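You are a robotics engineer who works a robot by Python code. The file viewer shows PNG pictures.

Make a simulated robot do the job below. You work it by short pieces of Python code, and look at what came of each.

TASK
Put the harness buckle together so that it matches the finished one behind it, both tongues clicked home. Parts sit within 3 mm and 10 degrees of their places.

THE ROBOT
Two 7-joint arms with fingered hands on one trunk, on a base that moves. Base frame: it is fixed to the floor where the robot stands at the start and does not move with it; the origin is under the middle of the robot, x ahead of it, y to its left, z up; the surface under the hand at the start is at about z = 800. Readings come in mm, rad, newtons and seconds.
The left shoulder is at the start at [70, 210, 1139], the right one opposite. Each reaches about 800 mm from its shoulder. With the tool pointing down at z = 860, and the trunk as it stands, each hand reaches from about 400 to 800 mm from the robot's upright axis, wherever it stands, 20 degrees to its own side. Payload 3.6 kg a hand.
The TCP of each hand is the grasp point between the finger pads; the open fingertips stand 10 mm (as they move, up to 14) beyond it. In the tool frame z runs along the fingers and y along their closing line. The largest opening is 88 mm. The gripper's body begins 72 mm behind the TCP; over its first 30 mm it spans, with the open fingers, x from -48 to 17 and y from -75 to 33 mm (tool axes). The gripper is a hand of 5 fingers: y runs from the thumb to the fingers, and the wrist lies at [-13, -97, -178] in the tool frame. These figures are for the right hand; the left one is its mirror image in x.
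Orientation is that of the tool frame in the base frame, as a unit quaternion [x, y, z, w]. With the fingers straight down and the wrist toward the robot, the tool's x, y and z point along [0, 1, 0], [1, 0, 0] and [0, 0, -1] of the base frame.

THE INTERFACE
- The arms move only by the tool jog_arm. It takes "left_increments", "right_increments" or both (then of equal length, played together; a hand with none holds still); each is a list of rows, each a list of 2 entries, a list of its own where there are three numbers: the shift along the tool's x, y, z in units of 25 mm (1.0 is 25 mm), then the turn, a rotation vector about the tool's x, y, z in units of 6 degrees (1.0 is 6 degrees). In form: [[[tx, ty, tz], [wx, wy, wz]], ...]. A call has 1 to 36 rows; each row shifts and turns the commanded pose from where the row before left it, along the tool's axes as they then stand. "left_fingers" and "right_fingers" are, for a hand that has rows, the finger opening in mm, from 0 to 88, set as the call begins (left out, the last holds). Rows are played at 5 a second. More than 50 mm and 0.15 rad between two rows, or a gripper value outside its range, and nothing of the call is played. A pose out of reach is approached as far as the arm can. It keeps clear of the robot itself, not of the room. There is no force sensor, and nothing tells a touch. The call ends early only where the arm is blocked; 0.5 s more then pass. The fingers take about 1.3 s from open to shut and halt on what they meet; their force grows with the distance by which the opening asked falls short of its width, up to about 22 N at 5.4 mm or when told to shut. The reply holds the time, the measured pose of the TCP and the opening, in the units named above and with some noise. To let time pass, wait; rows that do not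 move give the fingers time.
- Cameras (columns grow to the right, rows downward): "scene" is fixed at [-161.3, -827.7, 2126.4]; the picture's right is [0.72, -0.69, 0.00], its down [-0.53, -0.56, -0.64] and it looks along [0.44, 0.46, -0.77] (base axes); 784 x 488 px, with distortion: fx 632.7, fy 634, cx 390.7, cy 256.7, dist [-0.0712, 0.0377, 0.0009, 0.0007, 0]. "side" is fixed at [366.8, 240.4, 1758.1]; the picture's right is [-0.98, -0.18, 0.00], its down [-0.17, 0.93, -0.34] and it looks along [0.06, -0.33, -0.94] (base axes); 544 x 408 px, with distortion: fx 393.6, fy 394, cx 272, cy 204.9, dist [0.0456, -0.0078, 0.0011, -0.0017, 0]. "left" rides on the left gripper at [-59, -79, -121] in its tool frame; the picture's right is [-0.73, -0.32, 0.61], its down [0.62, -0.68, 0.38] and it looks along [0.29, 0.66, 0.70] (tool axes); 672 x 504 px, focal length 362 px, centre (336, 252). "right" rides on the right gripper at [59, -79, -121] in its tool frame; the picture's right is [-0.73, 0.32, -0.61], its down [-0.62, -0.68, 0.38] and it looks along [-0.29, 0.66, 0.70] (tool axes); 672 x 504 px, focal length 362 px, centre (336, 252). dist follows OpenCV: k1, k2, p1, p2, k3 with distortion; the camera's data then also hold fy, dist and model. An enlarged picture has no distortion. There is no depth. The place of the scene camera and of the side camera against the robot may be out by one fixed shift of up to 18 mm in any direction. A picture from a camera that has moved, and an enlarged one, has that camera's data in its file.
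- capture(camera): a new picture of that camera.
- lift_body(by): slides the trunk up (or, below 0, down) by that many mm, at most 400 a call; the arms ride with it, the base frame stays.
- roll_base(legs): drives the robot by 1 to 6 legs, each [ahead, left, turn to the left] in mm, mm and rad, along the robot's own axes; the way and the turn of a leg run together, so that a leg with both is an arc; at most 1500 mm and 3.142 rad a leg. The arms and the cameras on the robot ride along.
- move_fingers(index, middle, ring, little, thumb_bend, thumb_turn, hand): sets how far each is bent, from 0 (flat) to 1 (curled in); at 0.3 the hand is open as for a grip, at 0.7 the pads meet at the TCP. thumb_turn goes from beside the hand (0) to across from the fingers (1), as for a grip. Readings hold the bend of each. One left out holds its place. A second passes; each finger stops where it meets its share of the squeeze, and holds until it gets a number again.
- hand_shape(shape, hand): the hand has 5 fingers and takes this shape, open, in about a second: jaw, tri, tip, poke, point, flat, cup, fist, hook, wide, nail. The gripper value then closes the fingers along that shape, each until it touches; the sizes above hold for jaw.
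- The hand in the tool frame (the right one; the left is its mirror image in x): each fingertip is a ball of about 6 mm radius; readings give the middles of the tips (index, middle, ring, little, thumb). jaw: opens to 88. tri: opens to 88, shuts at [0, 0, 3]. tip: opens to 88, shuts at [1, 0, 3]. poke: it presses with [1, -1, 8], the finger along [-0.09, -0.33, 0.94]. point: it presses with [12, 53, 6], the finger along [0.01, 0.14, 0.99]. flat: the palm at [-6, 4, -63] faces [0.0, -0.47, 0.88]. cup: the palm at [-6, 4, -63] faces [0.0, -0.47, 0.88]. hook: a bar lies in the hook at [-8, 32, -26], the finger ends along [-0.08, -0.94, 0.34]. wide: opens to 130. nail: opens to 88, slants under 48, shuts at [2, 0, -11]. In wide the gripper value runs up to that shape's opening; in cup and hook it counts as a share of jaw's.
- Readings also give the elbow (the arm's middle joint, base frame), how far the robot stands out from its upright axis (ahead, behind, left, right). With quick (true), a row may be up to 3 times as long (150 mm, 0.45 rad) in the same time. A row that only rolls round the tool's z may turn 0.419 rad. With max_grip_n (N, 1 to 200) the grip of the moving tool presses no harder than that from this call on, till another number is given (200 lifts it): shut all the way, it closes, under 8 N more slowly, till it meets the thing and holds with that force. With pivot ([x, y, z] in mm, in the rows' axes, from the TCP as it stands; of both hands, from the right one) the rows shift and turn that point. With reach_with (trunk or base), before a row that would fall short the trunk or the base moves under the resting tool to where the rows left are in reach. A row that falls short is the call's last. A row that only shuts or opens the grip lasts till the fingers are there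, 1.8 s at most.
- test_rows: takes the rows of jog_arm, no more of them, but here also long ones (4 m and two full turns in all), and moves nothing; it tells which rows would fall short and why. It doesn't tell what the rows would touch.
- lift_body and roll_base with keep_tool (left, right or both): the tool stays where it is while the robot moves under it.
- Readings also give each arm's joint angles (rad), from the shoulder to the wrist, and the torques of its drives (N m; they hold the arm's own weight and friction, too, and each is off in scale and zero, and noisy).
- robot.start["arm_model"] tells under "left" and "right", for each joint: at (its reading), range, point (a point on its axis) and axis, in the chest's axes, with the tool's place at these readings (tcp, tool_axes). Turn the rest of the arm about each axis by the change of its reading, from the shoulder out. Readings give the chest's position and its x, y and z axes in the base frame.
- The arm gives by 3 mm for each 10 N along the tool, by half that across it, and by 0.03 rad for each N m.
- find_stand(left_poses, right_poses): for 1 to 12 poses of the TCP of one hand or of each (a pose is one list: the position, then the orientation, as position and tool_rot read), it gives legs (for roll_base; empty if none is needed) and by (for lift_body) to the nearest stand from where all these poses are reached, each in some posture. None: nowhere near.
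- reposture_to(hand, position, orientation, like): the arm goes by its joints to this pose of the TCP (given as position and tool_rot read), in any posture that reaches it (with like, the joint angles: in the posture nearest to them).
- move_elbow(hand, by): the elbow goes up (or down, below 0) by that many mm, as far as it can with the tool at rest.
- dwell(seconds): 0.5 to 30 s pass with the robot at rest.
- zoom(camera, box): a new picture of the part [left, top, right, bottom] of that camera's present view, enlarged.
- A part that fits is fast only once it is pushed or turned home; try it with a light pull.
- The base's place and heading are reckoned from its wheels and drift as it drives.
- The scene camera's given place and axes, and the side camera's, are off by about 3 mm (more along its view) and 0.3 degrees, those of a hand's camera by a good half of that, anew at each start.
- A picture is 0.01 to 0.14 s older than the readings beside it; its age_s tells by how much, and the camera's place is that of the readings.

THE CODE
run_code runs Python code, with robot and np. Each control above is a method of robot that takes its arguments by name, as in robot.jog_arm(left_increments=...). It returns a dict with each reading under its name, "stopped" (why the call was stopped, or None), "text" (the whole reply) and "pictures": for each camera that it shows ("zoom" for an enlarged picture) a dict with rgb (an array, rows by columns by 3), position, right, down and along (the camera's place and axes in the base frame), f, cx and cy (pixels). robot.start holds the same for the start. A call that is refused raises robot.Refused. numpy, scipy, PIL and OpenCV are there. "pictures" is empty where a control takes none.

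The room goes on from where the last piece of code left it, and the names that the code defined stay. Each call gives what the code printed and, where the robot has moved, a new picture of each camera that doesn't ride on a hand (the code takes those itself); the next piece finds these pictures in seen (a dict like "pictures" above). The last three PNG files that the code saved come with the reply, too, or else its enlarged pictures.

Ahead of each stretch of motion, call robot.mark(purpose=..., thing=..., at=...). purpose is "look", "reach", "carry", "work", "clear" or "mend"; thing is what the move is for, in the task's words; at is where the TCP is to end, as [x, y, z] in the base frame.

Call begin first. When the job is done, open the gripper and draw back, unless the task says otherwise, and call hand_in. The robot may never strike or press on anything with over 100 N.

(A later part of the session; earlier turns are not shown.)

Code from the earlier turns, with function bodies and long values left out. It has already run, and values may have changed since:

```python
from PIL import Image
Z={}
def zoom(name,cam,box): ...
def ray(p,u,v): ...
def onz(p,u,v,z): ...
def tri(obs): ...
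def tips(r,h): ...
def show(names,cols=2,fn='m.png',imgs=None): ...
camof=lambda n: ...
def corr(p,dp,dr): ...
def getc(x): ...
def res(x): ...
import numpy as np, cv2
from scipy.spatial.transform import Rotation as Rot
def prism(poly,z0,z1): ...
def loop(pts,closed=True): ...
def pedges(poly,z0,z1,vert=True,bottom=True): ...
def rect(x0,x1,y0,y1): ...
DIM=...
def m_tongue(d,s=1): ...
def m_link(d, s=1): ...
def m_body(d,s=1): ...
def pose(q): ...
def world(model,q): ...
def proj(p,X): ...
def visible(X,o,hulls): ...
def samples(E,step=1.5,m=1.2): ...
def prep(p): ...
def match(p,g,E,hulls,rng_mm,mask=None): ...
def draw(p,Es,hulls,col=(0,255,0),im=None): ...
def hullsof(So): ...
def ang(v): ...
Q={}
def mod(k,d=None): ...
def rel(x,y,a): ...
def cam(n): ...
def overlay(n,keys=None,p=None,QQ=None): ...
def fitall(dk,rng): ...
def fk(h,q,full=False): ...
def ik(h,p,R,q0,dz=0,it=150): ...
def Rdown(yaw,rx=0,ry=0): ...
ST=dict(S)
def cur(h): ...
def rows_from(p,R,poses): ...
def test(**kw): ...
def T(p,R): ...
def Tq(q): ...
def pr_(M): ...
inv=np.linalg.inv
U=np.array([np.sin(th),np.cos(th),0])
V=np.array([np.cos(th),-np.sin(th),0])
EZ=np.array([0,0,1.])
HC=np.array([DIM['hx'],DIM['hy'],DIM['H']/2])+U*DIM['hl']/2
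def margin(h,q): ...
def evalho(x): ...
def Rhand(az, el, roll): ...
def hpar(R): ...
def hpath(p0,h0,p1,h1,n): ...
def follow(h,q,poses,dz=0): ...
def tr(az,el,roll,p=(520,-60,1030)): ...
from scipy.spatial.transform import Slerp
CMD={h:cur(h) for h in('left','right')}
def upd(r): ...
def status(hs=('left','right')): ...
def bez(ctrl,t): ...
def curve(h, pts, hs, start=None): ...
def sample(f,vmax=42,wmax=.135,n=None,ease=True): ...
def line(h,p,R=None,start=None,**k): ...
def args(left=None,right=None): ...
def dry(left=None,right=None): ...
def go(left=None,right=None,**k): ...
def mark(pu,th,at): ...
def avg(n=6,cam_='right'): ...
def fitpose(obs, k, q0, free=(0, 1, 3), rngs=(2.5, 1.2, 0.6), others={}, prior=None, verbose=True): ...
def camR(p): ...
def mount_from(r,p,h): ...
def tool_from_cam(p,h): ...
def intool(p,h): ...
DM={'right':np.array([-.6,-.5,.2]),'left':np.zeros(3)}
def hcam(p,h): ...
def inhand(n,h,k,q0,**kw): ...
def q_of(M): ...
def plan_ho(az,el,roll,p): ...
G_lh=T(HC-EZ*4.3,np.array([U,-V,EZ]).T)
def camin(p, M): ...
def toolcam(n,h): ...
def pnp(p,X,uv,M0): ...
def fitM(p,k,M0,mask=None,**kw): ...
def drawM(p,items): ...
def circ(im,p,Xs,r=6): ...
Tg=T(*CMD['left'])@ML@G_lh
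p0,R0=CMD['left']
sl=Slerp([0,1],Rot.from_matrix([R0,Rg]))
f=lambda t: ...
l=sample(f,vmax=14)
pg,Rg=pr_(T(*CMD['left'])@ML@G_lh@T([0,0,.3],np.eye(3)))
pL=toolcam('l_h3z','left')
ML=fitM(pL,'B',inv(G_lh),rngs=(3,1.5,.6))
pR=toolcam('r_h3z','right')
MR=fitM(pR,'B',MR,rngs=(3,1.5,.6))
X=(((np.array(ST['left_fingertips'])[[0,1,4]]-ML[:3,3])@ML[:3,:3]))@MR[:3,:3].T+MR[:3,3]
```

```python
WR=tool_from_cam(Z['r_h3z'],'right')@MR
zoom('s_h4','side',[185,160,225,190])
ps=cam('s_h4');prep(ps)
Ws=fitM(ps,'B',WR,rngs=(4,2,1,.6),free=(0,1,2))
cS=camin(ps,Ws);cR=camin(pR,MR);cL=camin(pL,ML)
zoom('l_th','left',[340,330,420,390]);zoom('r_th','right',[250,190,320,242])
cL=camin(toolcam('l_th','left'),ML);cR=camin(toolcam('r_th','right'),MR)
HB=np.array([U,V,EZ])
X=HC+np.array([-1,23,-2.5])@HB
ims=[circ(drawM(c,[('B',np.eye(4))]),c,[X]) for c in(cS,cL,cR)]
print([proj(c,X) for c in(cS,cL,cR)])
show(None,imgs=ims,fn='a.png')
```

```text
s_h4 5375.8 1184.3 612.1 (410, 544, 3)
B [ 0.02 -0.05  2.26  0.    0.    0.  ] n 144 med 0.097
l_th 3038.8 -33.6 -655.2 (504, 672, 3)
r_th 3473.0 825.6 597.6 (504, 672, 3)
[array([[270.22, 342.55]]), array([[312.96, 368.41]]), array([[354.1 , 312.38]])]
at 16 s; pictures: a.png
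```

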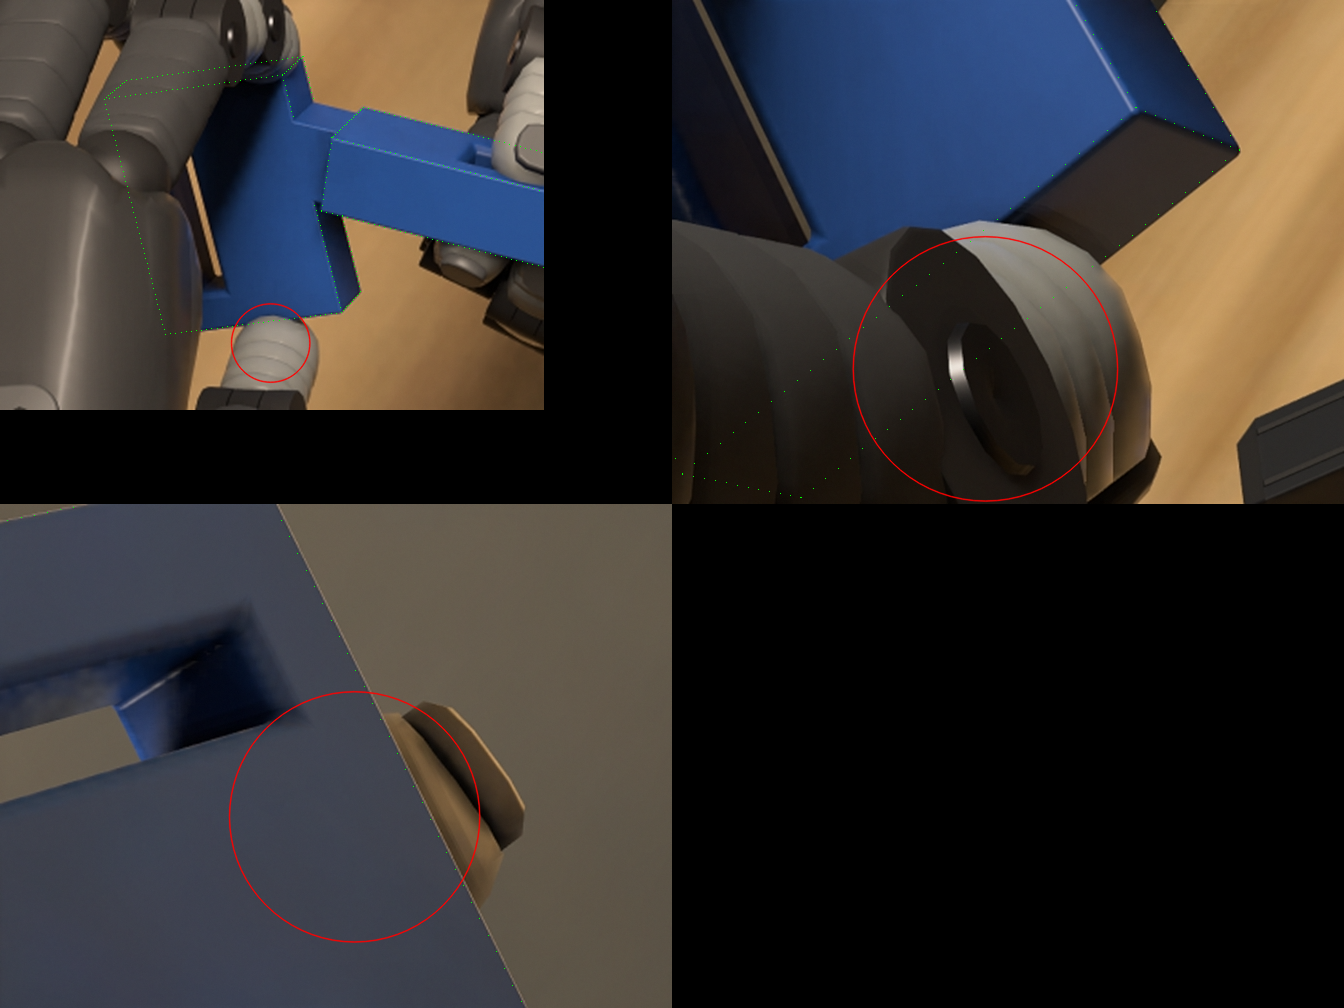

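```python
pg,Rg=pr_(T(*CMD['left'])@T([2.2,0,1.8],Rot.from_euler('x',-2.0,degrees=True).as_matrix()))
mark('mend','blue link (seat the left grip deeper)',pg)
go(left=[CMD['left'],(pg,Rg)],left_fingers=44)
go(left=[(pg,Rg)],left_fingers=0,max_grip_n=8);status()
zoom('l_h5z','left',[270,190,590,430]);zoom('r_h5z','right',[130,150,330,320])
pL=toolcam('l_h5z','left');ML=fitM(pL,'B',inv(G_lh),rngs=(3,1.5,.6))
print('offset from nominal',q_of(ML@G_lh))
def tipsin(h,M):return (np.array(ST[h+'_fingertips'])[[0,1,4]]-M[:3,3])@M[:3,:3]
print('left tips in head frame',(tipsin('left',ML)-HC)@HB.T)
show(None,imgs=[drawM(pL,[('B',ML)]),Z['r_h5z']['rgb']],fn='a.png')
```

```text
left pos [ 565.5  -51.  1009.9] err [ 0.79 -0.03  0.13] rot err [-0.08 -0.14  0.33] w 33.6 
   tips [[-7.1, 23.3, 3.4], [6.9, 21.9, 3.3], [20.9, -5.9, -50.5], [30.2, -6.2, -56.2], [-0.4, -25.0, 2.1]] 
   q [1.114, 0.485, -1.066, 1.429, 2.176, -0.724, -0.845] tau [14.19, 0.84, 5.57, 3.16, 0.37, 0.26, 0.04]
right pos [ 519.4  -58.5 1010.2] err [-0.6  1.5  0.2] rot err [ 0.06  0.11 -0.33] w 4.2 
   tips [[6.8, 5.7, 3.4], [-5.1, 4.5, 3.5], [-20.6, -3.8, -55.1], [-30.7, -4.3, -59.7], [1.9, -8.8, 1.9]] 
   q [0.953, 0.808, -1.204, 1.531, -0.25, 0.916, -1.936] tau [10.8, 3.86, 6.89, 1.41, 1.02, 0.05, -0.08]
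t 19.6 stopped None chest [4.2, 0.2, 1140.4]
l_h5z 759.7 138.6 130.2 (504, 672, 3)
r_h5z 1072.5 650.3 302.4 (504, 672, 3)
B [-3.05 -1.47 -3.33 -4.07  1.06  1.4 ] n 231 med 0.044
offset from nominal [-1.74 -2.2  -2.45 -4.09  1.7  -0.46]
left tips in head frame [[ -7.11 -25.22   0.86]
 [  6.95 -24.81   0.66]
 [  3.    22.5    0.89]]
at 20 s; pictures: scene, side, a.png
```

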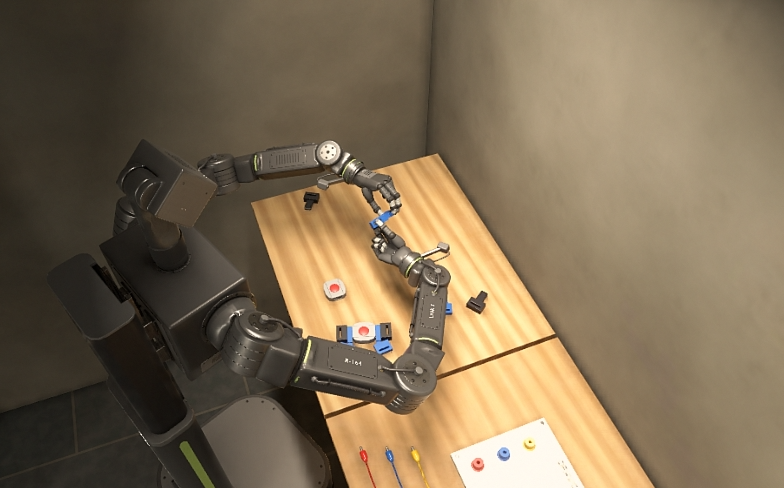

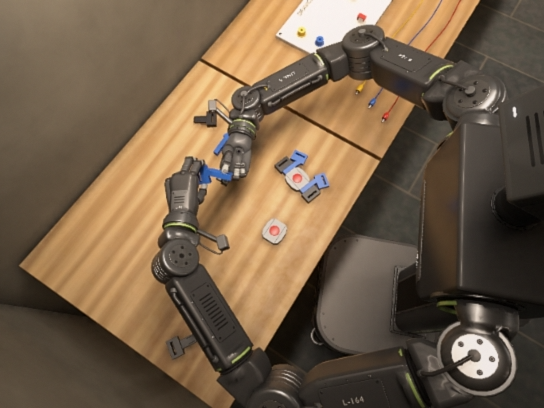

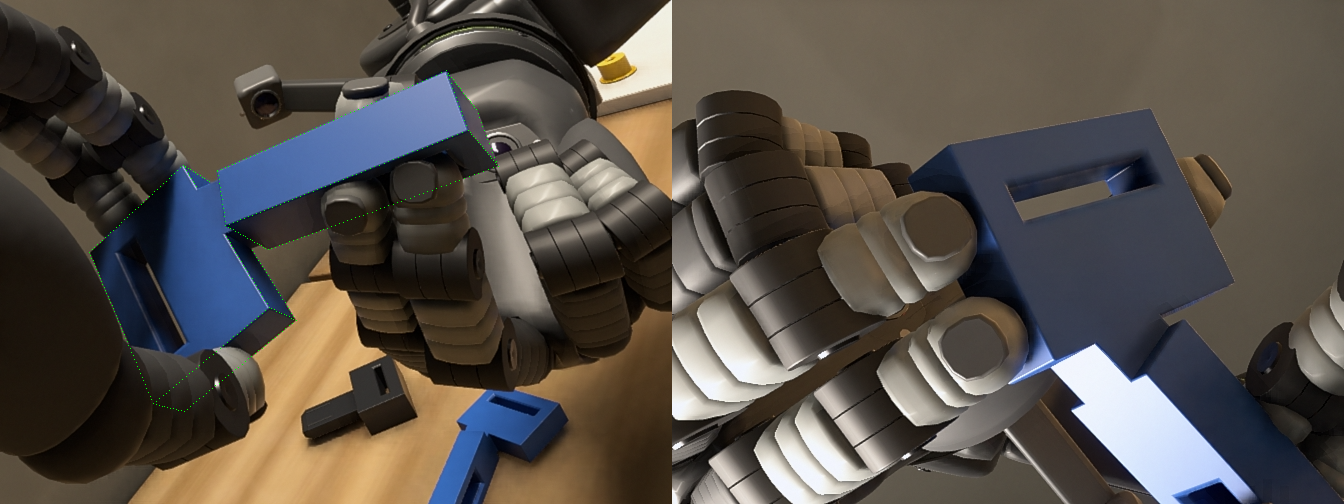

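```python
ZT=800.4
for k in Q:Q[k][2]=ZT
FL=np.diag([1,-1,-1.])
def link_left(qd,gap=0.3):return Tq(qd)@T([34.1+gap,15.75,DIM['H']],FL)
def link_right(qd,gap=0.3):return Tq(qd)@T([-34.1-gap,15.75,0],np.diag([-1,-1,1.]))
pP,RP=pr_(link_left(Q['D'])@inv(ML));print(pP,hpar(RP))
G_rh=T(HC+EZ*3.6,np.array([-U,V*0,-EZ]).T);G_rh[:3,1]=np.cross(G_rh[:3,2],G_rh[:3,0])
pA,RA=pr_(Tq(Q['A'])@G_rh);print(pA,hpar(RA))
p0,R0=CMD['right'];h0=hpar(R0)
p1=p0-R0[:,2]*32
r=[CMD['right']]*2+[(p0-R0[:,2]*d,R0) for d in(5,16,32)]
r+=sample(curve('right',[p1-R0[:,2]*50,[560,-230,1010],pA+[0,0,130],pA+[0,0,32]],[[80,-25,150],[45,-55,100],[-10,-60,30],hpar(RA)],start=(p1,R0)))
l=[CMD['left']]*10+sample(curve('left',[CMD['left'][0]+[-30,40,-10],pP+[0,0,110],pP+[0,0,24]],[hpar(CMD['left'][1]),hpar(RP),hpar(RP)]),n=len(r)-10)
print(len(r),len(l));print(follow('right',ST['right_joint angles'],r)[3][::3])
HP=np.array([[7,34,3],[-7,34,3],[0,-34,3],[59,-79,-121],[-13,-97,-178],[-10,10,-70],[-30,10,-40]])
def hp(h,pR_):X=HP*([1,1,1] if h=='right' else [-1,1,1]);return X@pR_[1].T+pR_[0]
def clear(l,r,M=None,k='B'):
    n=max(len(l),len(r));l=l+[l[-1]]*(n-len(l));r=r+[r[-1]]*(n-len(r));o=[]
    for a,b in zip(l,r):
        A=hp('left',a)
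        if M is not None:W=T(*a)@M;A=np.vstack([A,np.vstack(mod(k)[0])@W[:3,:3].T+W[:3,3]])
        o.append(np.linalg.norm(A[:,None]-hp('right',b)[None],axis=2).min())
    return np.round(o)
print(clear(l,r,ML));print([round(hp('right',b)[:,2].min()) for b in r])
dry(left=l,right=r)
```

```text
[465.67   6.45 810.09] [-93.98 -51.1    0.92]
[ 565.48 -251.83  811.75] [-43.4  -52.76  -0.  ]
26 26
[[ 0.96  0.79 -1.2   1.49 -0.25  0.94 -1.93]
 [ 0.94  0.8  -1.2   1.45 -0.24  0.99 -1.96]
 [ 0.97  0.88 -1.23  1.48 -0.35  0.94 -2.  ]
 [ 1.08  1.02 -1.3   1.62 -0.6   0.75 -1.98]
 [ 1.27  1.14 -1.44  1.76 -0.98  0.61 -1.83]
 [ 1.47  1.19 -1.6   1.86 -1.51  0.63 -1.52]
 [ 1.57  1.16 -1.66  1.92 -1.92  0.84 -1.34]
 [ 1.6   1.03 -1.75  1.9  -2.16  1.12 -1.31]
 [ 1.55  0.81 -1.87  1.76 -2.29  1.36 -1.26]]
[ 16.  16.  16.  21.  33.  39.  50.  57.  63.  70.  84.  93. 102. 111. 122. 134. 146. 157. 168. 179. 190. 199. 207. 198. 186. 180.]
[956, 956, 953, 946, 936, 935, 936, 940, 944, 946, 947, 947, 947, 947, 948, 947, 946, 944, 940, 934, 925, 912, 895, 873, 853, 841]
dry: 26 every row is in reach
at 20 s; pictures: scene, side
```

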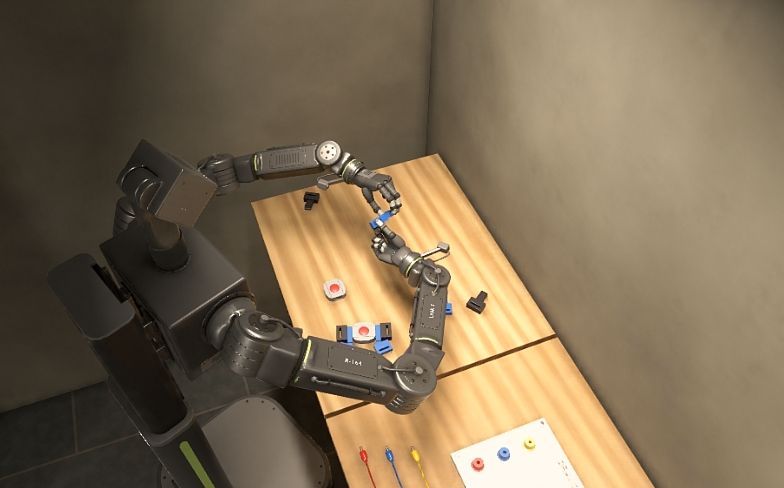

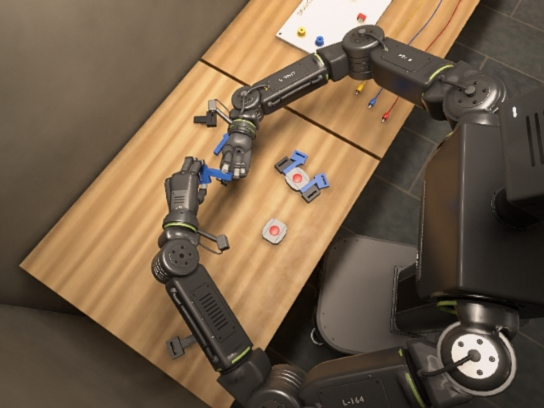

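```python
mark('carry','blue link (turned over) to the left end of the buckle body',pP)
go(left=l,right=r,right_fingers=56);status()
zoom('l_p1','left',[260,130,640,415]);zoom('r_a1','right',[170,170,450,380])
pL=toolcam('l_p1','left');ML0=ML.copy();ML=fitM(pL,'B',ML,rngs=(3,1.5,.6))
MD=fitM(pL,'D',inv(tool_from_cam(Z['l_p1'],'left'))@Tq(Q['D']),rngs=(3,1.5,.6),free=(0,1,2,3))
pR=toolcam('r_a1','right');MA=fitM(pR,'A',inv(tool_from_cam(Z['r_a1'],'right'))@Tq(Q['A']),rngs=(3,1.5,.6),free=(0,1,2,3))
show(None,imgs=[drawM(pL,[('B',ML),('D',MD)]),drawM(pR,[('A',MA)])],fn='a.png')
```

```text
left pos [464.3   6.4 832.5] err [-1.37 -0.05 -1.59] rot err [-0.15  0.06  0.23] w 34.3 
   tips [[-7.9, 23.7, 2.6], [6.6, 22.2, 2.3], [20.6, -2.9, -55.4], [31.2, -3.5, -59.1], [-0.4, -25.0, 2.1]] 
   q [1.234, 0.583, -1.534, 1.681, 1.689, -0.888, -0.714] tau [13.06, 0.96, 5.51, 2.09, 0.26, 0.37, -0.04]
right pos [ 563.4 -254.3  844.3] err [-2.08 -2.47  0.55] rot err [-0.01 -0.26  0.07] w 55.1 
   tips [[8.5, 33.4, 3.8], [-7.1, 34.5, 3.7], [-21.3, -6.1, -46.3], [-30.1, -7.2, -51.7], [0.1, -34.4, 1.9]] 
   q [1.658, 0.747, -2.065, 1.752, -2.25, 1.323, -1.159] tau [11.47, -0.08, 5.94, -0.58, -0.54, 0.21, -0.05]
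t 26.7 stopped None chest [4.0, 0.1, 1140.7]
l_p1 639.8 134.4 215.7 (504, 672, 3)
r_a1 868.2 398.4 196.8 (504, 672, 3)
B [ 3.03 -0.45  0.36  2.4  -0.43 -0.09] n 242 med 0.047
D [-0.01  1.93  0.52  0.22  0.    0.  ] n 189 med 0.081
A [-1.94 -0.51 -1.2   0.2   0.    0.  ] n 203 med 0.03
at 27 s; pictures: scene, side, a.png
```

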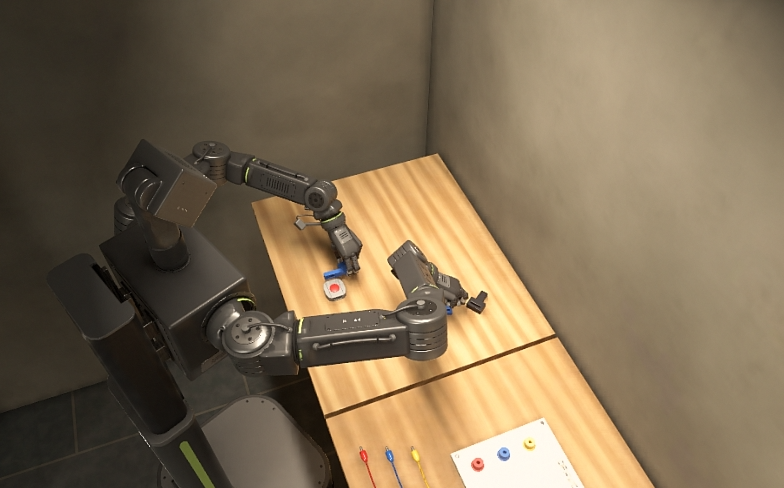

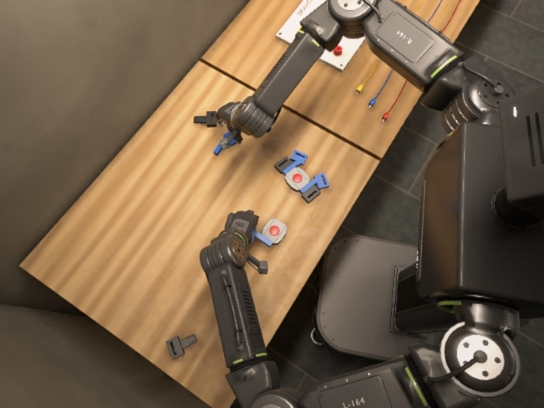

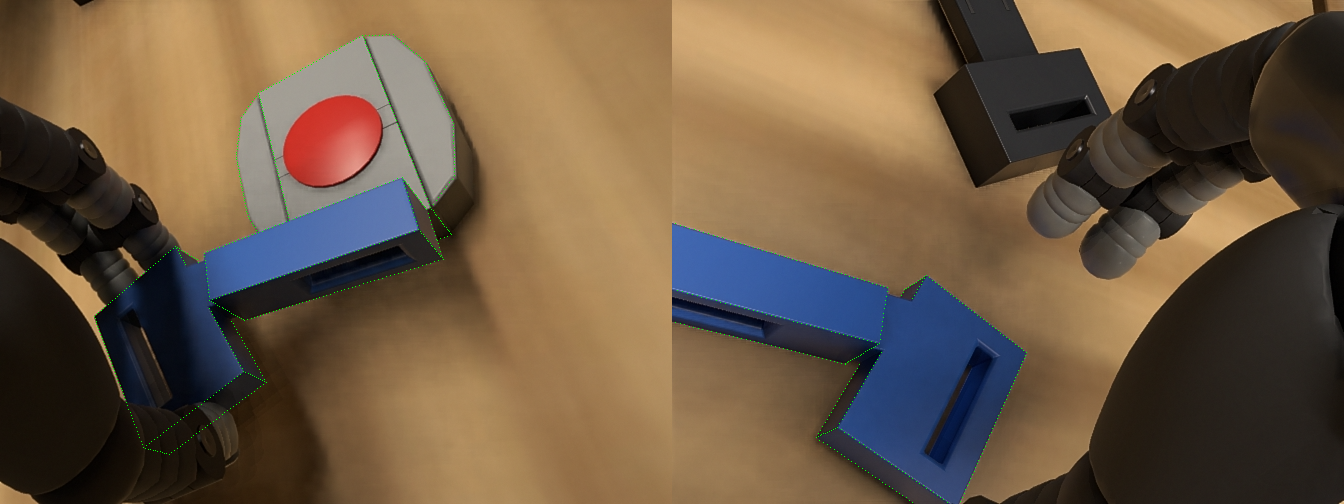

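```python
zoom('l_p2','left',[380,140,560,275])
pL2=toolcam('l_p2','left')
Image.fromarray(drawM(pL2,[('B',ML),('D',MD)])).resize((1344,1008),Image.LANCZOS).save('a.png')
Image.fromarray(Z['s_body']['rgb'][50:340,120:420]).resize((1200,1160),Image.LANCZOS).save('b.png')
```

```text
l_p2 1350.6 -164.3 418.1 (504, 672, 3)
at 27 s; pictures: a.png, b.png
```

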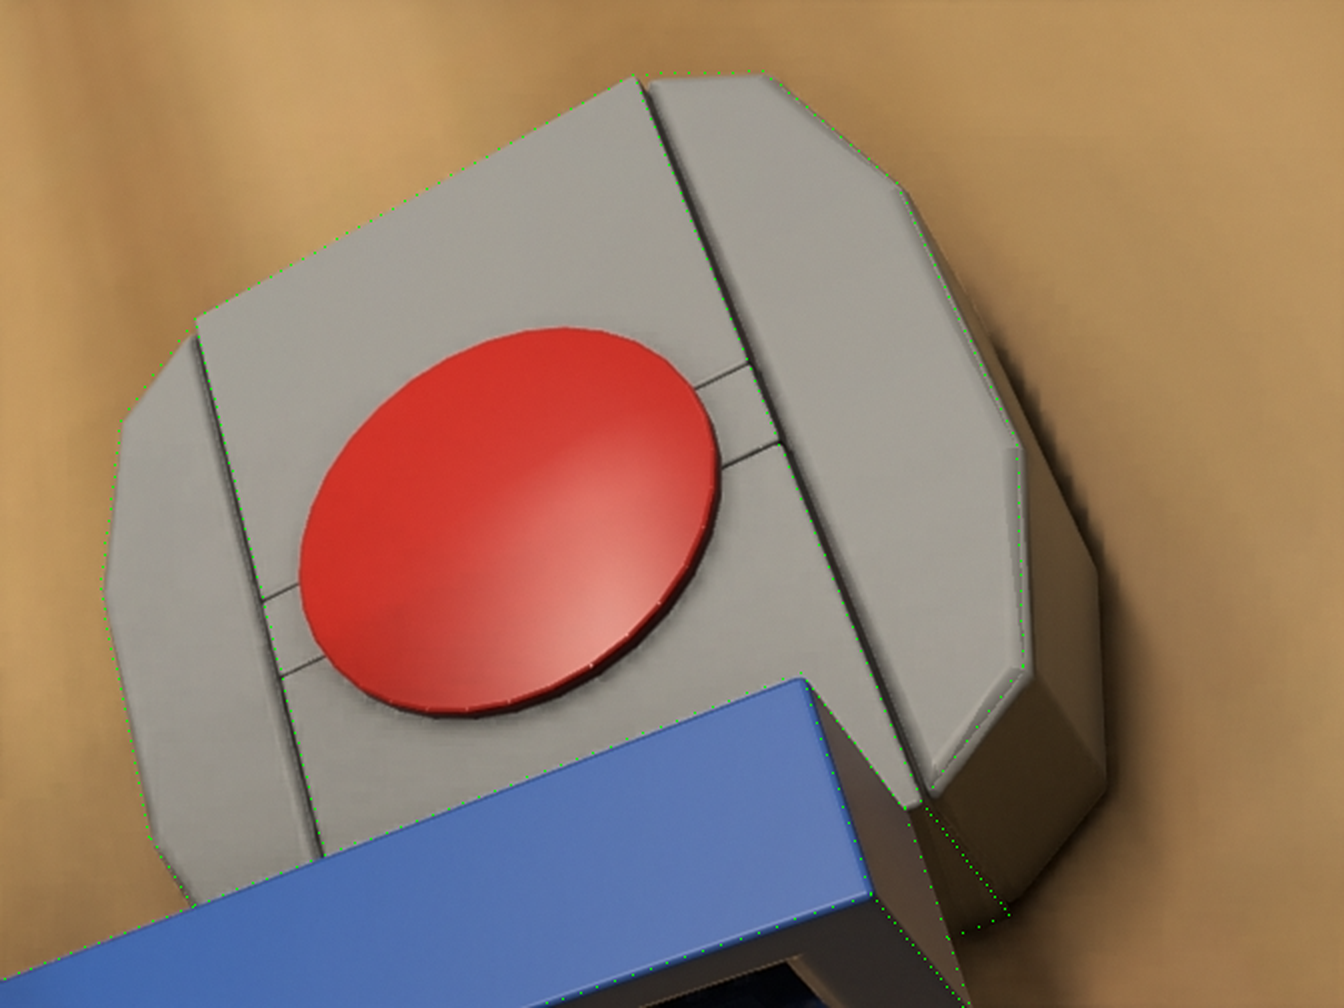

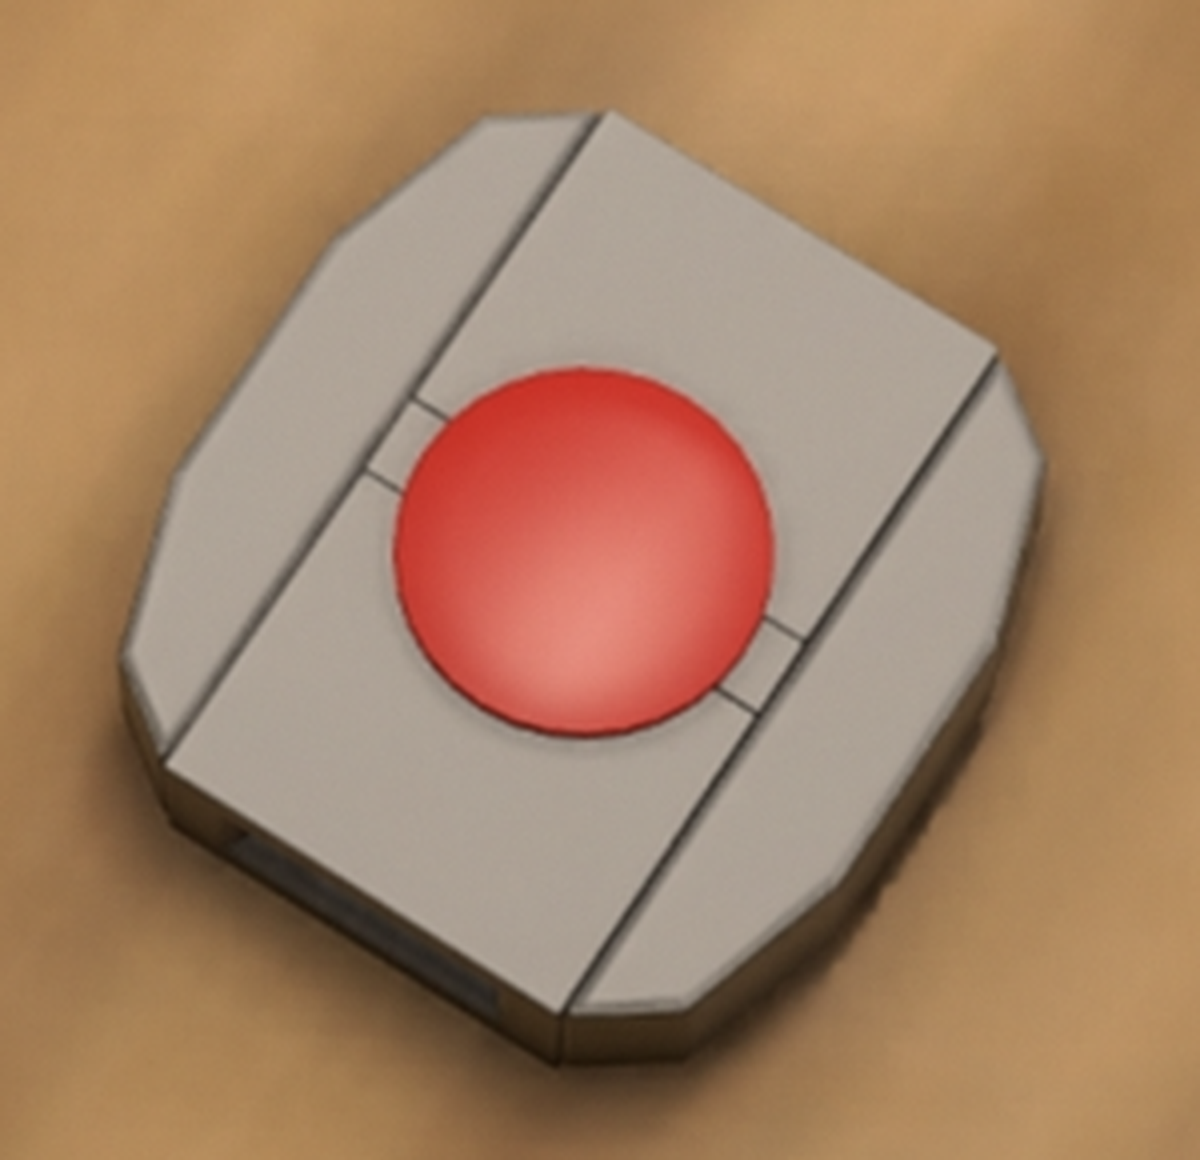

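```python
def level(R):
    # keep yaw, make the part's z vertical (up or down)
    z=R[:,2];zz=np.array([0,0,np.sign(z[2])]);ax=np.cross(z,zz)
    return Rot.from_rotvec(ax/max(1e-9,np.linalg.norm(ax))*np.arcsin(np.linalg.norm(ax))).as_matrix()@R
MD=fitM(pL2,'D',MD,rngs=(1,.5),free=(0,1,2,3))
def aim(h,Mt,Mh):return pr_(T(*CMD[h])@Mt@inv(Mh))
pg,Rg=aim('left',MD@T([34.1+3,15.75,DIM['H']+1.5],FL),ML)
G_rh[:3,3]=HC+EZ*3.4
pa,Ra=pr_(T(*CMD['right'])@MA@G_rh)
l=line('left',pg,Rg,vmax=10);r=line('right',pa,Ra,vmax=14)
print(pg-CMD['left'][0],pa-CMD['right'][0])
mark('carry','blue link (turned over) to the left end of the buckle body',pg)
go(left=l,right=r);status()
zoom('l_p3','left',[260,110,640,395]);zoom('r_a2','right',[130,170,430,395])
def predict(n,h,W):return inv(tool_from_cam(Z[n],h))@W
WD=tool_from_cam(Z['l_p2'],'left')@MD;WA=tool_from_cam(Z['r_a1'],'right')@MA
pL=toolcam('l_p3','left');ML=fitM(pL,'B',ML,rngs=(2,1,.6))
MD=fitM(pL,'D',predict('l_p3','left',WD),rngs=(3,1.5,.6),free=(0,1,2,3))
pR=toolcam('r_a2','right');MA=fitM(pR,'A',predict('r_a2','right',WA),rngs=(3,1.5,.6),free=(0,1,2,3))
print('link in body frame',q_of(inv(MD)@ML@T([0,0,DIM['H']],FL)));print('right needs',q_of(MA@G_rh))
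show(None,imgs=[drawM(pL,[('B',ML),('D',MD)]),drawM(pR,[('A',MA)])],fn='a.png')
```

```text
D [ 0.55  0.13  0.44 -0.03  0.    0.  ] n 169 med 0.042
[  0.8    4.23 -18.38] [  3.3    0.55 -33.18]
left pos [467.5  12.5 815.2] err [ 1.03  1.82 -0.51] rot err [ 0.07 -0.01  0.15] w 34.3 
   tips [[-7.9, 23.7, 2.6], [6.6, 22.2, 2.3], [20.6, -2.9, -55.4], [31.2, -3.5, -59.1], [-1.4, -23.6, 2.0]] 
   q [1.21, 0.585, -1.55, 1.665, 1.651, -0.859, -0.682] tau [13.01, 0.36, 6.17, 2.16, 0.2, 0.47, 0.16]
right pos [ 568.3 -249.7  810.1] err [-0.48  1.57 -0.47] rot err [-0.05 -0.3   0.11] w 55.1 
   tips [[8.5, 33.4, 3.8], [-7.1, 34.5, 3.7], [-21.3, -6.1, -46.3], [-30.1, -7.2, -51.7], [0.1, -34.4, 1.9]] 
   q [1.585, 0.703, -2.077, 1.682, -2.292, 1.278, -1.131] tau [11.52, 0.37, 5.55, -0.66, -0.56, 0.1, -0.02]
t 27.8 stopped None chest [4.4, 0.4, 1140.7]
l_p3 639.8 134.4 251.1 (504, 672, 3)
r_a2 810.4 461.4 183.7 (504, 672, 3)
B [-3.17 -0.32  0.77 -2.95 -0.84 -0.27] n 239 med 0.04
D [ 2.19 -2.16  1.47  0.25  0.    0.  ] n 207 med 0.072
A [ 0.87 -0.38 -0.5  -0.32  0.    0.  ] n 234 med 0.032
link in body frame [35.29 15.26  2.17  2.64 -0.82  0.04]
right needs [-3.06  0.61  0.64  0.2   0.   -0.1 ]
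at 28 s; pictures: scene, side, a.png
```

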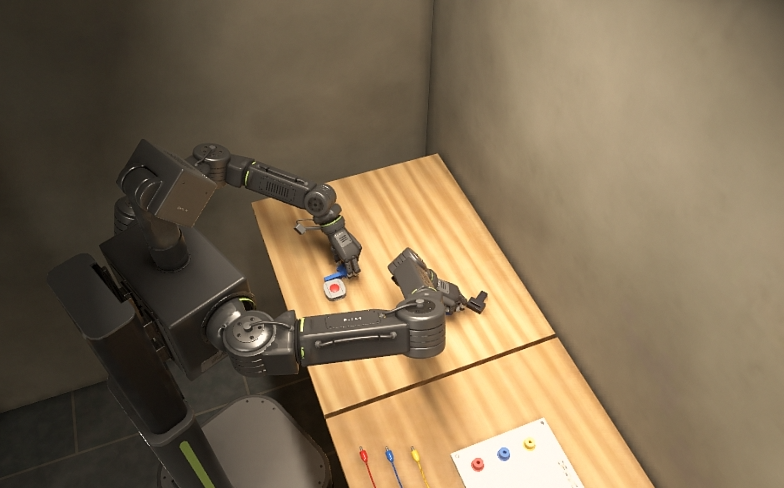

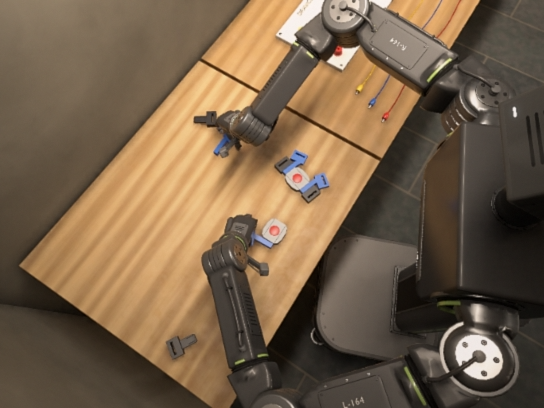

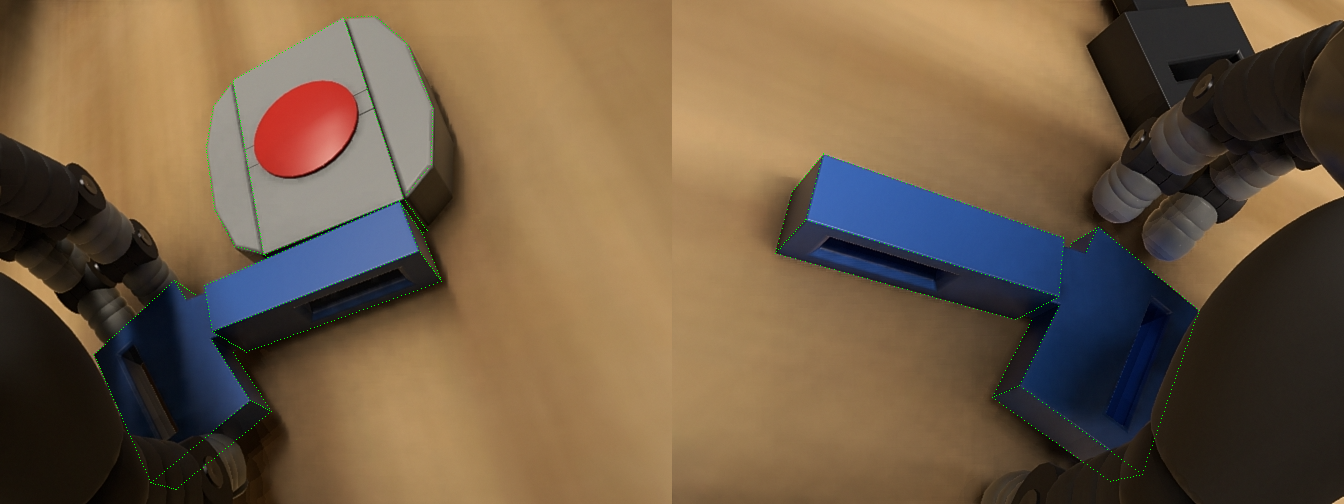

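```python
pg,Rg=aim('left',MD@T([34.5,15.75,DIM['H']-.2],FL),ML)
pa,Ra=pr_(T(*CMD['right'])@MA@G_rh@T([.5,0,-.2],np.eye(3)))
l=line('left',pg,Rg,n=3);r=line('right',pa,Ra,n=2)
print(pg-CMD['left'][0],pa-CMD['right'][0])
mark('carry','blue link (turned over) against the left end of the buckle body',pg)
WD=tool_from_cam(Z['l_p3'],'left')@MD;WA=tool_from_cam(Z['r_a2'],'right')@MA
go(left=l+[l[-1]],right=r,right_fingers=0,max_grip_n=8);status()
zoom('l_p4','left',[260,110,640,395]);zoom('r_a3','right',[130,170,430,395])
pL=toolcam('l_p4','left');ML=fitM(pL,'B',ML,rngs=(3,1.5,.6))
MD=fitM(pL,'D',predict('l_p4','left',WD),rngs=(3,1.5,.6),free=(0,1,2,3))
pR=toolcam('r_a3','right');MA=fitM(pR,'A',predict('r_a3','right',WA),rngs=(4,2.5,1.5,.6))
print('link in body frame',q_of(inv(MD)@ML@T([0,0,DIM['H']],FL)));print('right offs',q_of(MA@G_rh));print((tipsin('right',MA)-HC)@HB.T);print((tipsin('left',ML)-HC)@HB.T)
show(None,imgs=[drawM(pL,[('B',ML),('D',MD)]),drawM(pR,[('A',MA)])],fn='a.png')
```

```text
[-1.33 -3.52 -3.3 ] [-1.32 -2.28 -0.44]
left pos [463.4   8.4 812.5] err [-1.74  1.24  0.08] rot err [-0.02 -0.11  0.14] w 33.9 
   tips [[-7.9, 23.7, 2.6], [6.6, 22.2, 2.3], [20.6, -2.9, -55.4], [31.2, -3.5, -59.1], [-1.4, -23.6, 2.0]] 
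   q [1.203, 0.562, -1.545, 1.635, 1.684, -0.89, -0.742] tau [13.75, 1.01, 6.23, 2.32, 0.24, 0.32, 0.11]
right pos [ 567.6 -252.1  809.7] err [ 0.14  1.45 -0.43] rot err [-0.02 -0.27 -0.2 ] w 35.1 
   tips [[7.0, 21.6, 3.2], [-7.9, 21.9, 2.9], [-21.0, -6.8, -47.2], [-30.1, -7.2, -51.7], [0.0, -25.7, 2.5]] 
   q [1.583, 0.71, -2.077, 1.684, -2.292, 1.281, -1.126] tau [11.48, -0.13, 5.83, -0.66, -0.54, 0.19, -0.05]
t 29.1 stopped None chest [4.2, 0.3, 1140.7]
l_p4 639.8 134.4 251.1 (504, 672, 3)
r_a3 810.4 461.4 183.7 (504, 672, 3)
B [ 0.88  0.32 -0.73  1.03  0.79 -0.24] n 240 med 0.04
D [-1.73  0.95 -0.24 -0.07  0.    0.  ] n 202 med 0.06
A [ 2.74 -0.43  1.96  0.97 -0.51  0.43] n 239 med 0.029
link in body frame [34.82 16.57  0.26 -0.89  0.75  0.32]
right offs [-0.15 -1.85 -0.74 -1.23 -0.23  0.6 ]
[[ -6.6  -23.58  -0.7 ]
 [  8.3  -23.57  -0.25]
 [ -0.62  23.85   0.25]]
[[ -7.37 -25.91   0.38]
 [  7.2  -25.32   0.02]
 [  2.08  20.89   0.52]]
at 29 s; pictures: scene, side, a.png
```

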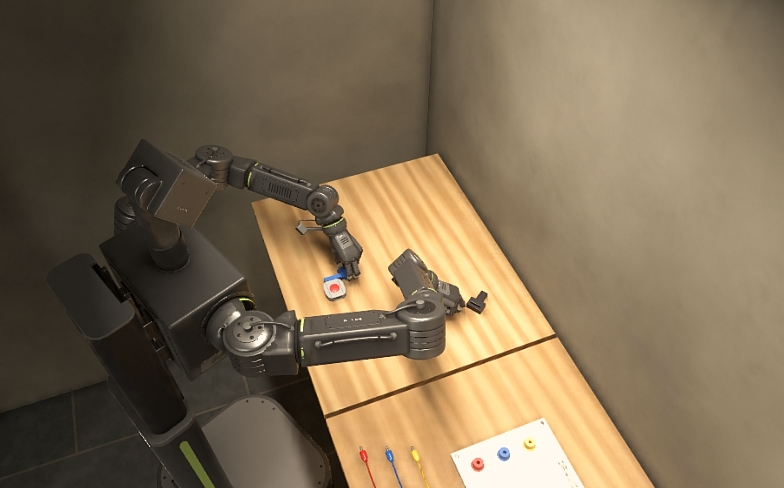

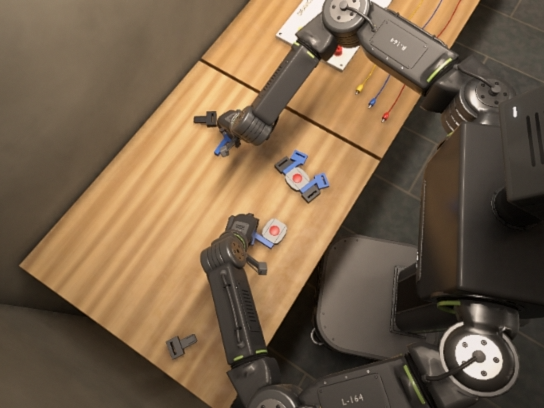

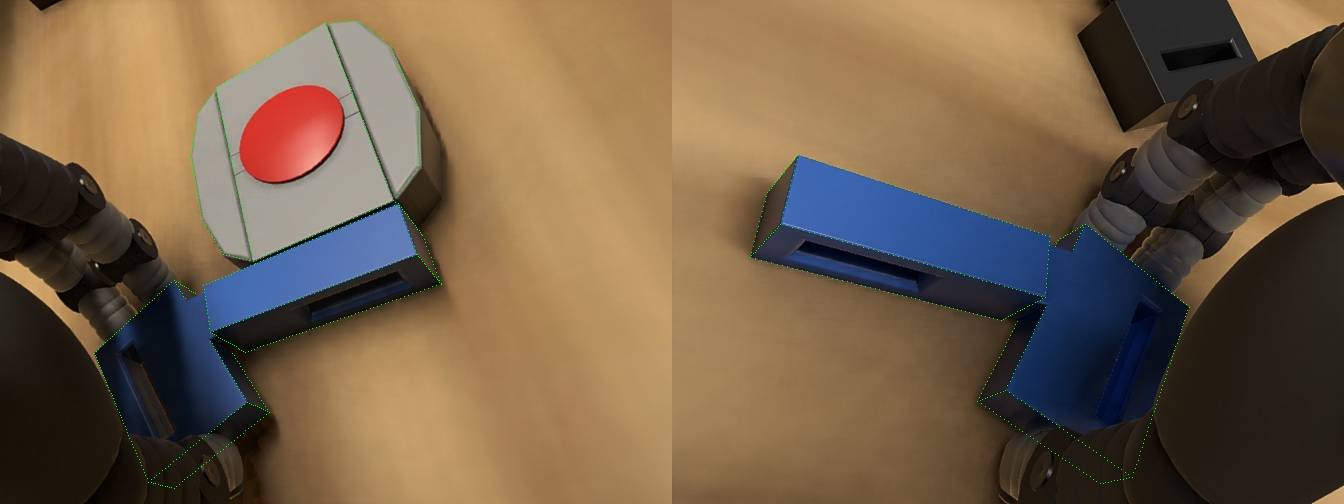

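```python
DM['left']=np.array([1.4,2.7,1.8])
WD=Tq(Q['D']);ZT=800.0
for k in Q:Q[k][2]=ZT
GK={'right':T([-15.3,0,DIM['H']/2+3.6],np.array([[1,0,0],[0,-1,0],[0,0,-1.]]).T),'left':T([-15.3,0,DIM['H']/2+3.6],np.array([[-1,0,0],[0,1,0],[0,0,-1.]]).T)}
pK,RK=pr_(Tq(Q['KL'])@GK['left']);print(pK,hpar(RK))
pP,RP=pr_(link_right(Q['D'],3)@inv(MA));print(pP,hpar(RP))
p0,R0=CMD['left']
l=[CMD['left']]*2+sample(curve('left',[p0+[0,0,90],pK+[-10,-30,100],pK+[0,0,32]],[hpar(R0),hpar(RK),hpar(RK)]),n=13)
p0,R0=CMD['right']
r=sample(curve('right',[p0+[0,0,80],pP+[20,-30,90],pP+[0,0,24]],[hpar(R0),hpar(RP),hpar(RP)]),n=len(l))
print(clear(l,r))
if dry(left=l,right=r):
    mark('carry','blue link to the right end of the buckle body',pP)
    go(left=l,right=r,left_fingers=60);status()
    zoom('l_k1','left',[260,170,540,380]);zoom('r_p1','right',[30,110,430,410])
    pL=toolcam('l_k1','left');MKL=fitM(pL,'KL',predict('l_k1','left',Tq(Q['KL'])),rngs=(4,2.5,1.2,.6),free=(0,1,2,3))
    pR=toolcam('r_p1','right');MA=fitM(pR,'A',MA,rngs=(3,1.5,.6))
    MD=fitM(pR,'D',predict('r_p1','right',Tq(Q['D'])),rngs=(3,1.5,.6),free=(0,1,2,3))
    MB=fitM(pR,'B',MD@T([34.8,16.5,DIM['H']],FL),rngs=(2,1.2,.6),free=(0,1,3))
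    show(None,imgs=[drawM(pL,[('KL',MKL)]),drawM(pR,[('A',MA),('D',MD),('B',MB)])],fn='a.png')
```

```text
[576.27 288.65 811.35] [-53.37 -52.76   0.  ]
[430.01 -74.76 810.41] [ 43.48 -52.97  -1.  ]
[180. 174. 163. 162. 178. 203. 231. 253. 264. 277. 293. 309. 324. 332. 335.]
dry: 15 every row is in reach
left pos [576.2 289.6 846.2] err [-0.07  0.95  2.85] rot err [-0.18  0.18  0.09] w 59.1 
   tips [[-7.1, 35.5, 3.2], [6.7, 35.8, 2.3], [20.3, -6.3, -46.7], [30.8, -7.4, -52.1], [0.0, -37.2, 2.5]] 
   q [1.22, 1.004, -1.414, 1.382, 1.841, -0.873, -0.74] tau [13.07, 2.88, 5.76, 1.29, 0.18, 0.34, 0.07]
right pos [430.8 -74.8 834.7] err [ 0.79 -0.04  0.29] rot err [-0.   -0.23  0.08] w 31.5 
   tips [[8.1, 21.9, 4.3], [-8.4, 22.4, 3.5], [-21.6, -4.6, -55.4], [-31.1, -4.8, -59.1], [-0.6, -24.0, 3.3]] 
   q [1.67, 0.766, -2.147, 2.19, -2.47, 0.705, -2.046] tau [10.17, 0.72, 5.61, 0.3, -0.25, -0.39, -0.11]
t 33.4 stopped None chest [2.6, 0.4, 1139.3]
l_k1 868.2 182.4 196.8 (504, 672, 3)
r_p1 607.8 514.1 238.6 (504, 672, 3)
KL [ 0.32  0.78  0.47 -0.08  0.    0.  ] n 217 med 0.077
A [-1.08  0.52  0.53 -0.3  -0.45  0.05] n 236 med 0.039
D [0.19 0.23 0.13 0.11 0.   0.  ] n 183 med 0.071
B [ 0.01 -0.14  0.    0.66  0.    0.  ] n 222 med 0.07
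at 33 s; pictures: scene, side, a.png
```

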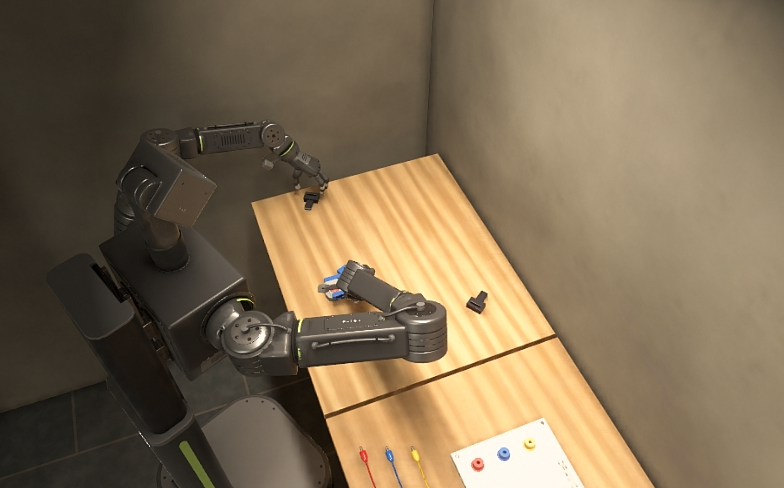

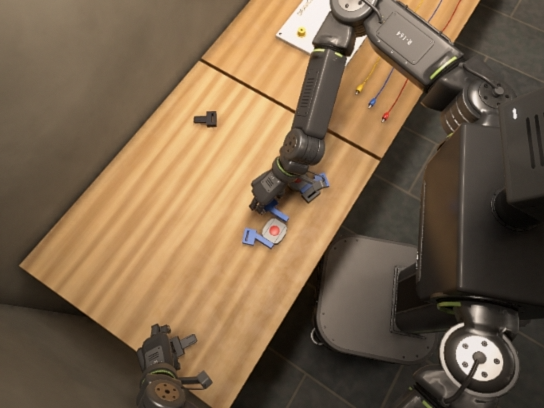

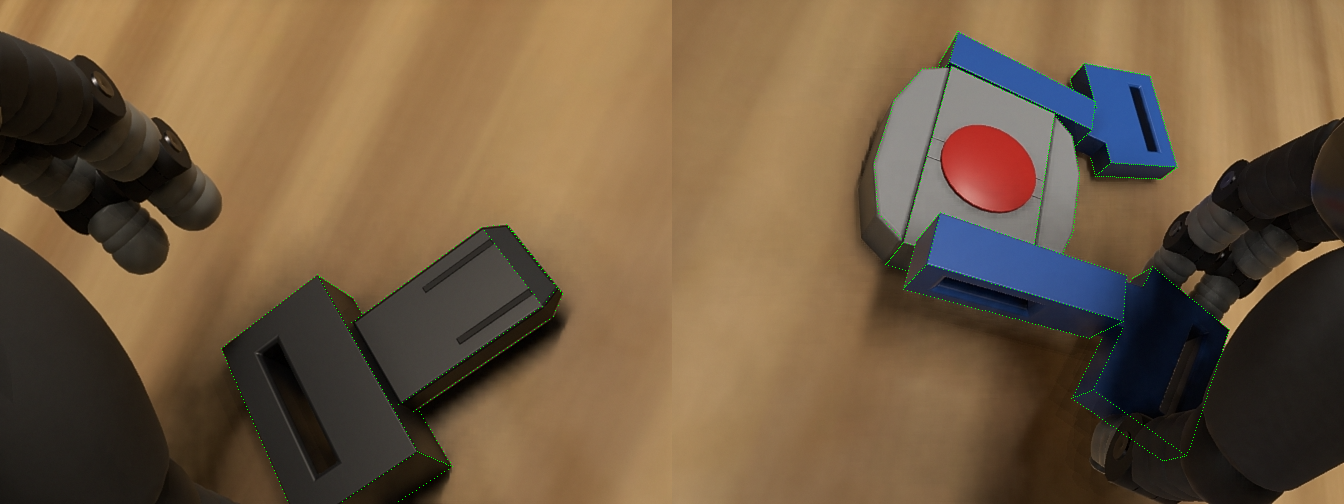

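```python
RL_=np.diag([-1,-1,1.])
pg,Rg=aim('right',MD@T([-34.1-2.5,15.75,1.2],RL_),MA)
pk,Rk=pr_(T(*CMD['left'])@MKL@GK['left'])
WD=tool_from_cam(Z['r_p1'],'right')@MD;WK=tool_from_cam(Z['l_k1'],'left')@MKL
l=line('left',pk,Rk,vmax=12);r=line('right',pg,Rg,vmax=10,n=len(l))
print(pk-CMD['left'][0],pg-CMD['right'][0])
mark('reach','left black tongue',pk)
go(left=l,right=r);status()
zoom('l_k2','left',[270,160,570,385]);zoom('r_p2','right',[30,90,430,390])
pL=toolcam('l_k2','left');MKL=fitM(pL,'KL',predict('l_k2','left',WK),rngs=(4,2.5,1.2,.6),free=(0,1,2,3))
pR=toolcam('r_p2','right');MA=fitM(pR,'A',MA,rngs=(3,1.5,.6))
MD=fitM(pR,'D',predict('r_p2','right',WD),rngs=(3,1.5,.6),free=(0,1,2,3))
print('link in body frame',q_of(inv(MD)@MA));print('left needs',q_of(MKL@GK['left']))
show(None,imgs=[drawM(pL,[('KL',MKL)]),drawM(pR,[('A',MA),('D',MD)])],fn='a.png')
```

```text
[ -0.11  -0.68 -32.62] [ -0.77   0.77 -22.44]
left pos [576.7 289.7 808.8] err [ 0.54  1.73 -1.94] rot err [-0.24  0.05  0.37] w 59.1 
   tips [[-7.1, 35.5, 3.2], [6.7, 35.8, 2.3], [20.3, -6.3, -46.7], [30.8, -7.4, -52.1], [0.0, -37.2, 2.5]] 
   q [1.152, 0.972, -1.408, 1.333, 1.838, -0.817, -0.792] tau [12.02, 3.2, 5.47, 1.92, 0.08, 0.38, 0.12]
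right pos [427.9 -74.7 813. ] err [-1.34 -0.7   1.03] rot err [0.08 0.04 0.04] w 31.5 
   tips [[8.1, 21.9, 4.3], [-8.4, 22.4, 3.5], [-21.6, -4.6, -55.4], [-31.1, -4.8, -59.1], [-0.6, -24.0, 3.3]] 
   q [1.602, 0.752, -2.143, 2.157, -2.538, 0.696, -2.03] tau [9.59, 0.0, 6.13, 0.95, -0.38, -0.21, -0.01]
t 34.5 stopped None chest [2.8, 0.5, 1139.3]
l_k2 810.4 147.8 206.1 (504, 672, 3)
r_p2 607.8 514.1 272.2 (504, 672, 3)
KL [-1.13 -1.18 -0.48 -0.05  0.    0.  ] n 230 med 0.072
A [-0.01  0.02 -0.11 -0.05  0.09 -0.14] n 237 med 0.048
D [ 0.22  1.38 -0.8  -0.11  0.    0.  ] n 206 med 0.058
link in body frame [ -36.19   16.83    2.76 -179.91   -0.35   -0.06]
left needs [-0.59 -0.11 -0.95  0.24  0.14 -0.2 ]
at 34 s; pictures: scene, side, a.png
```

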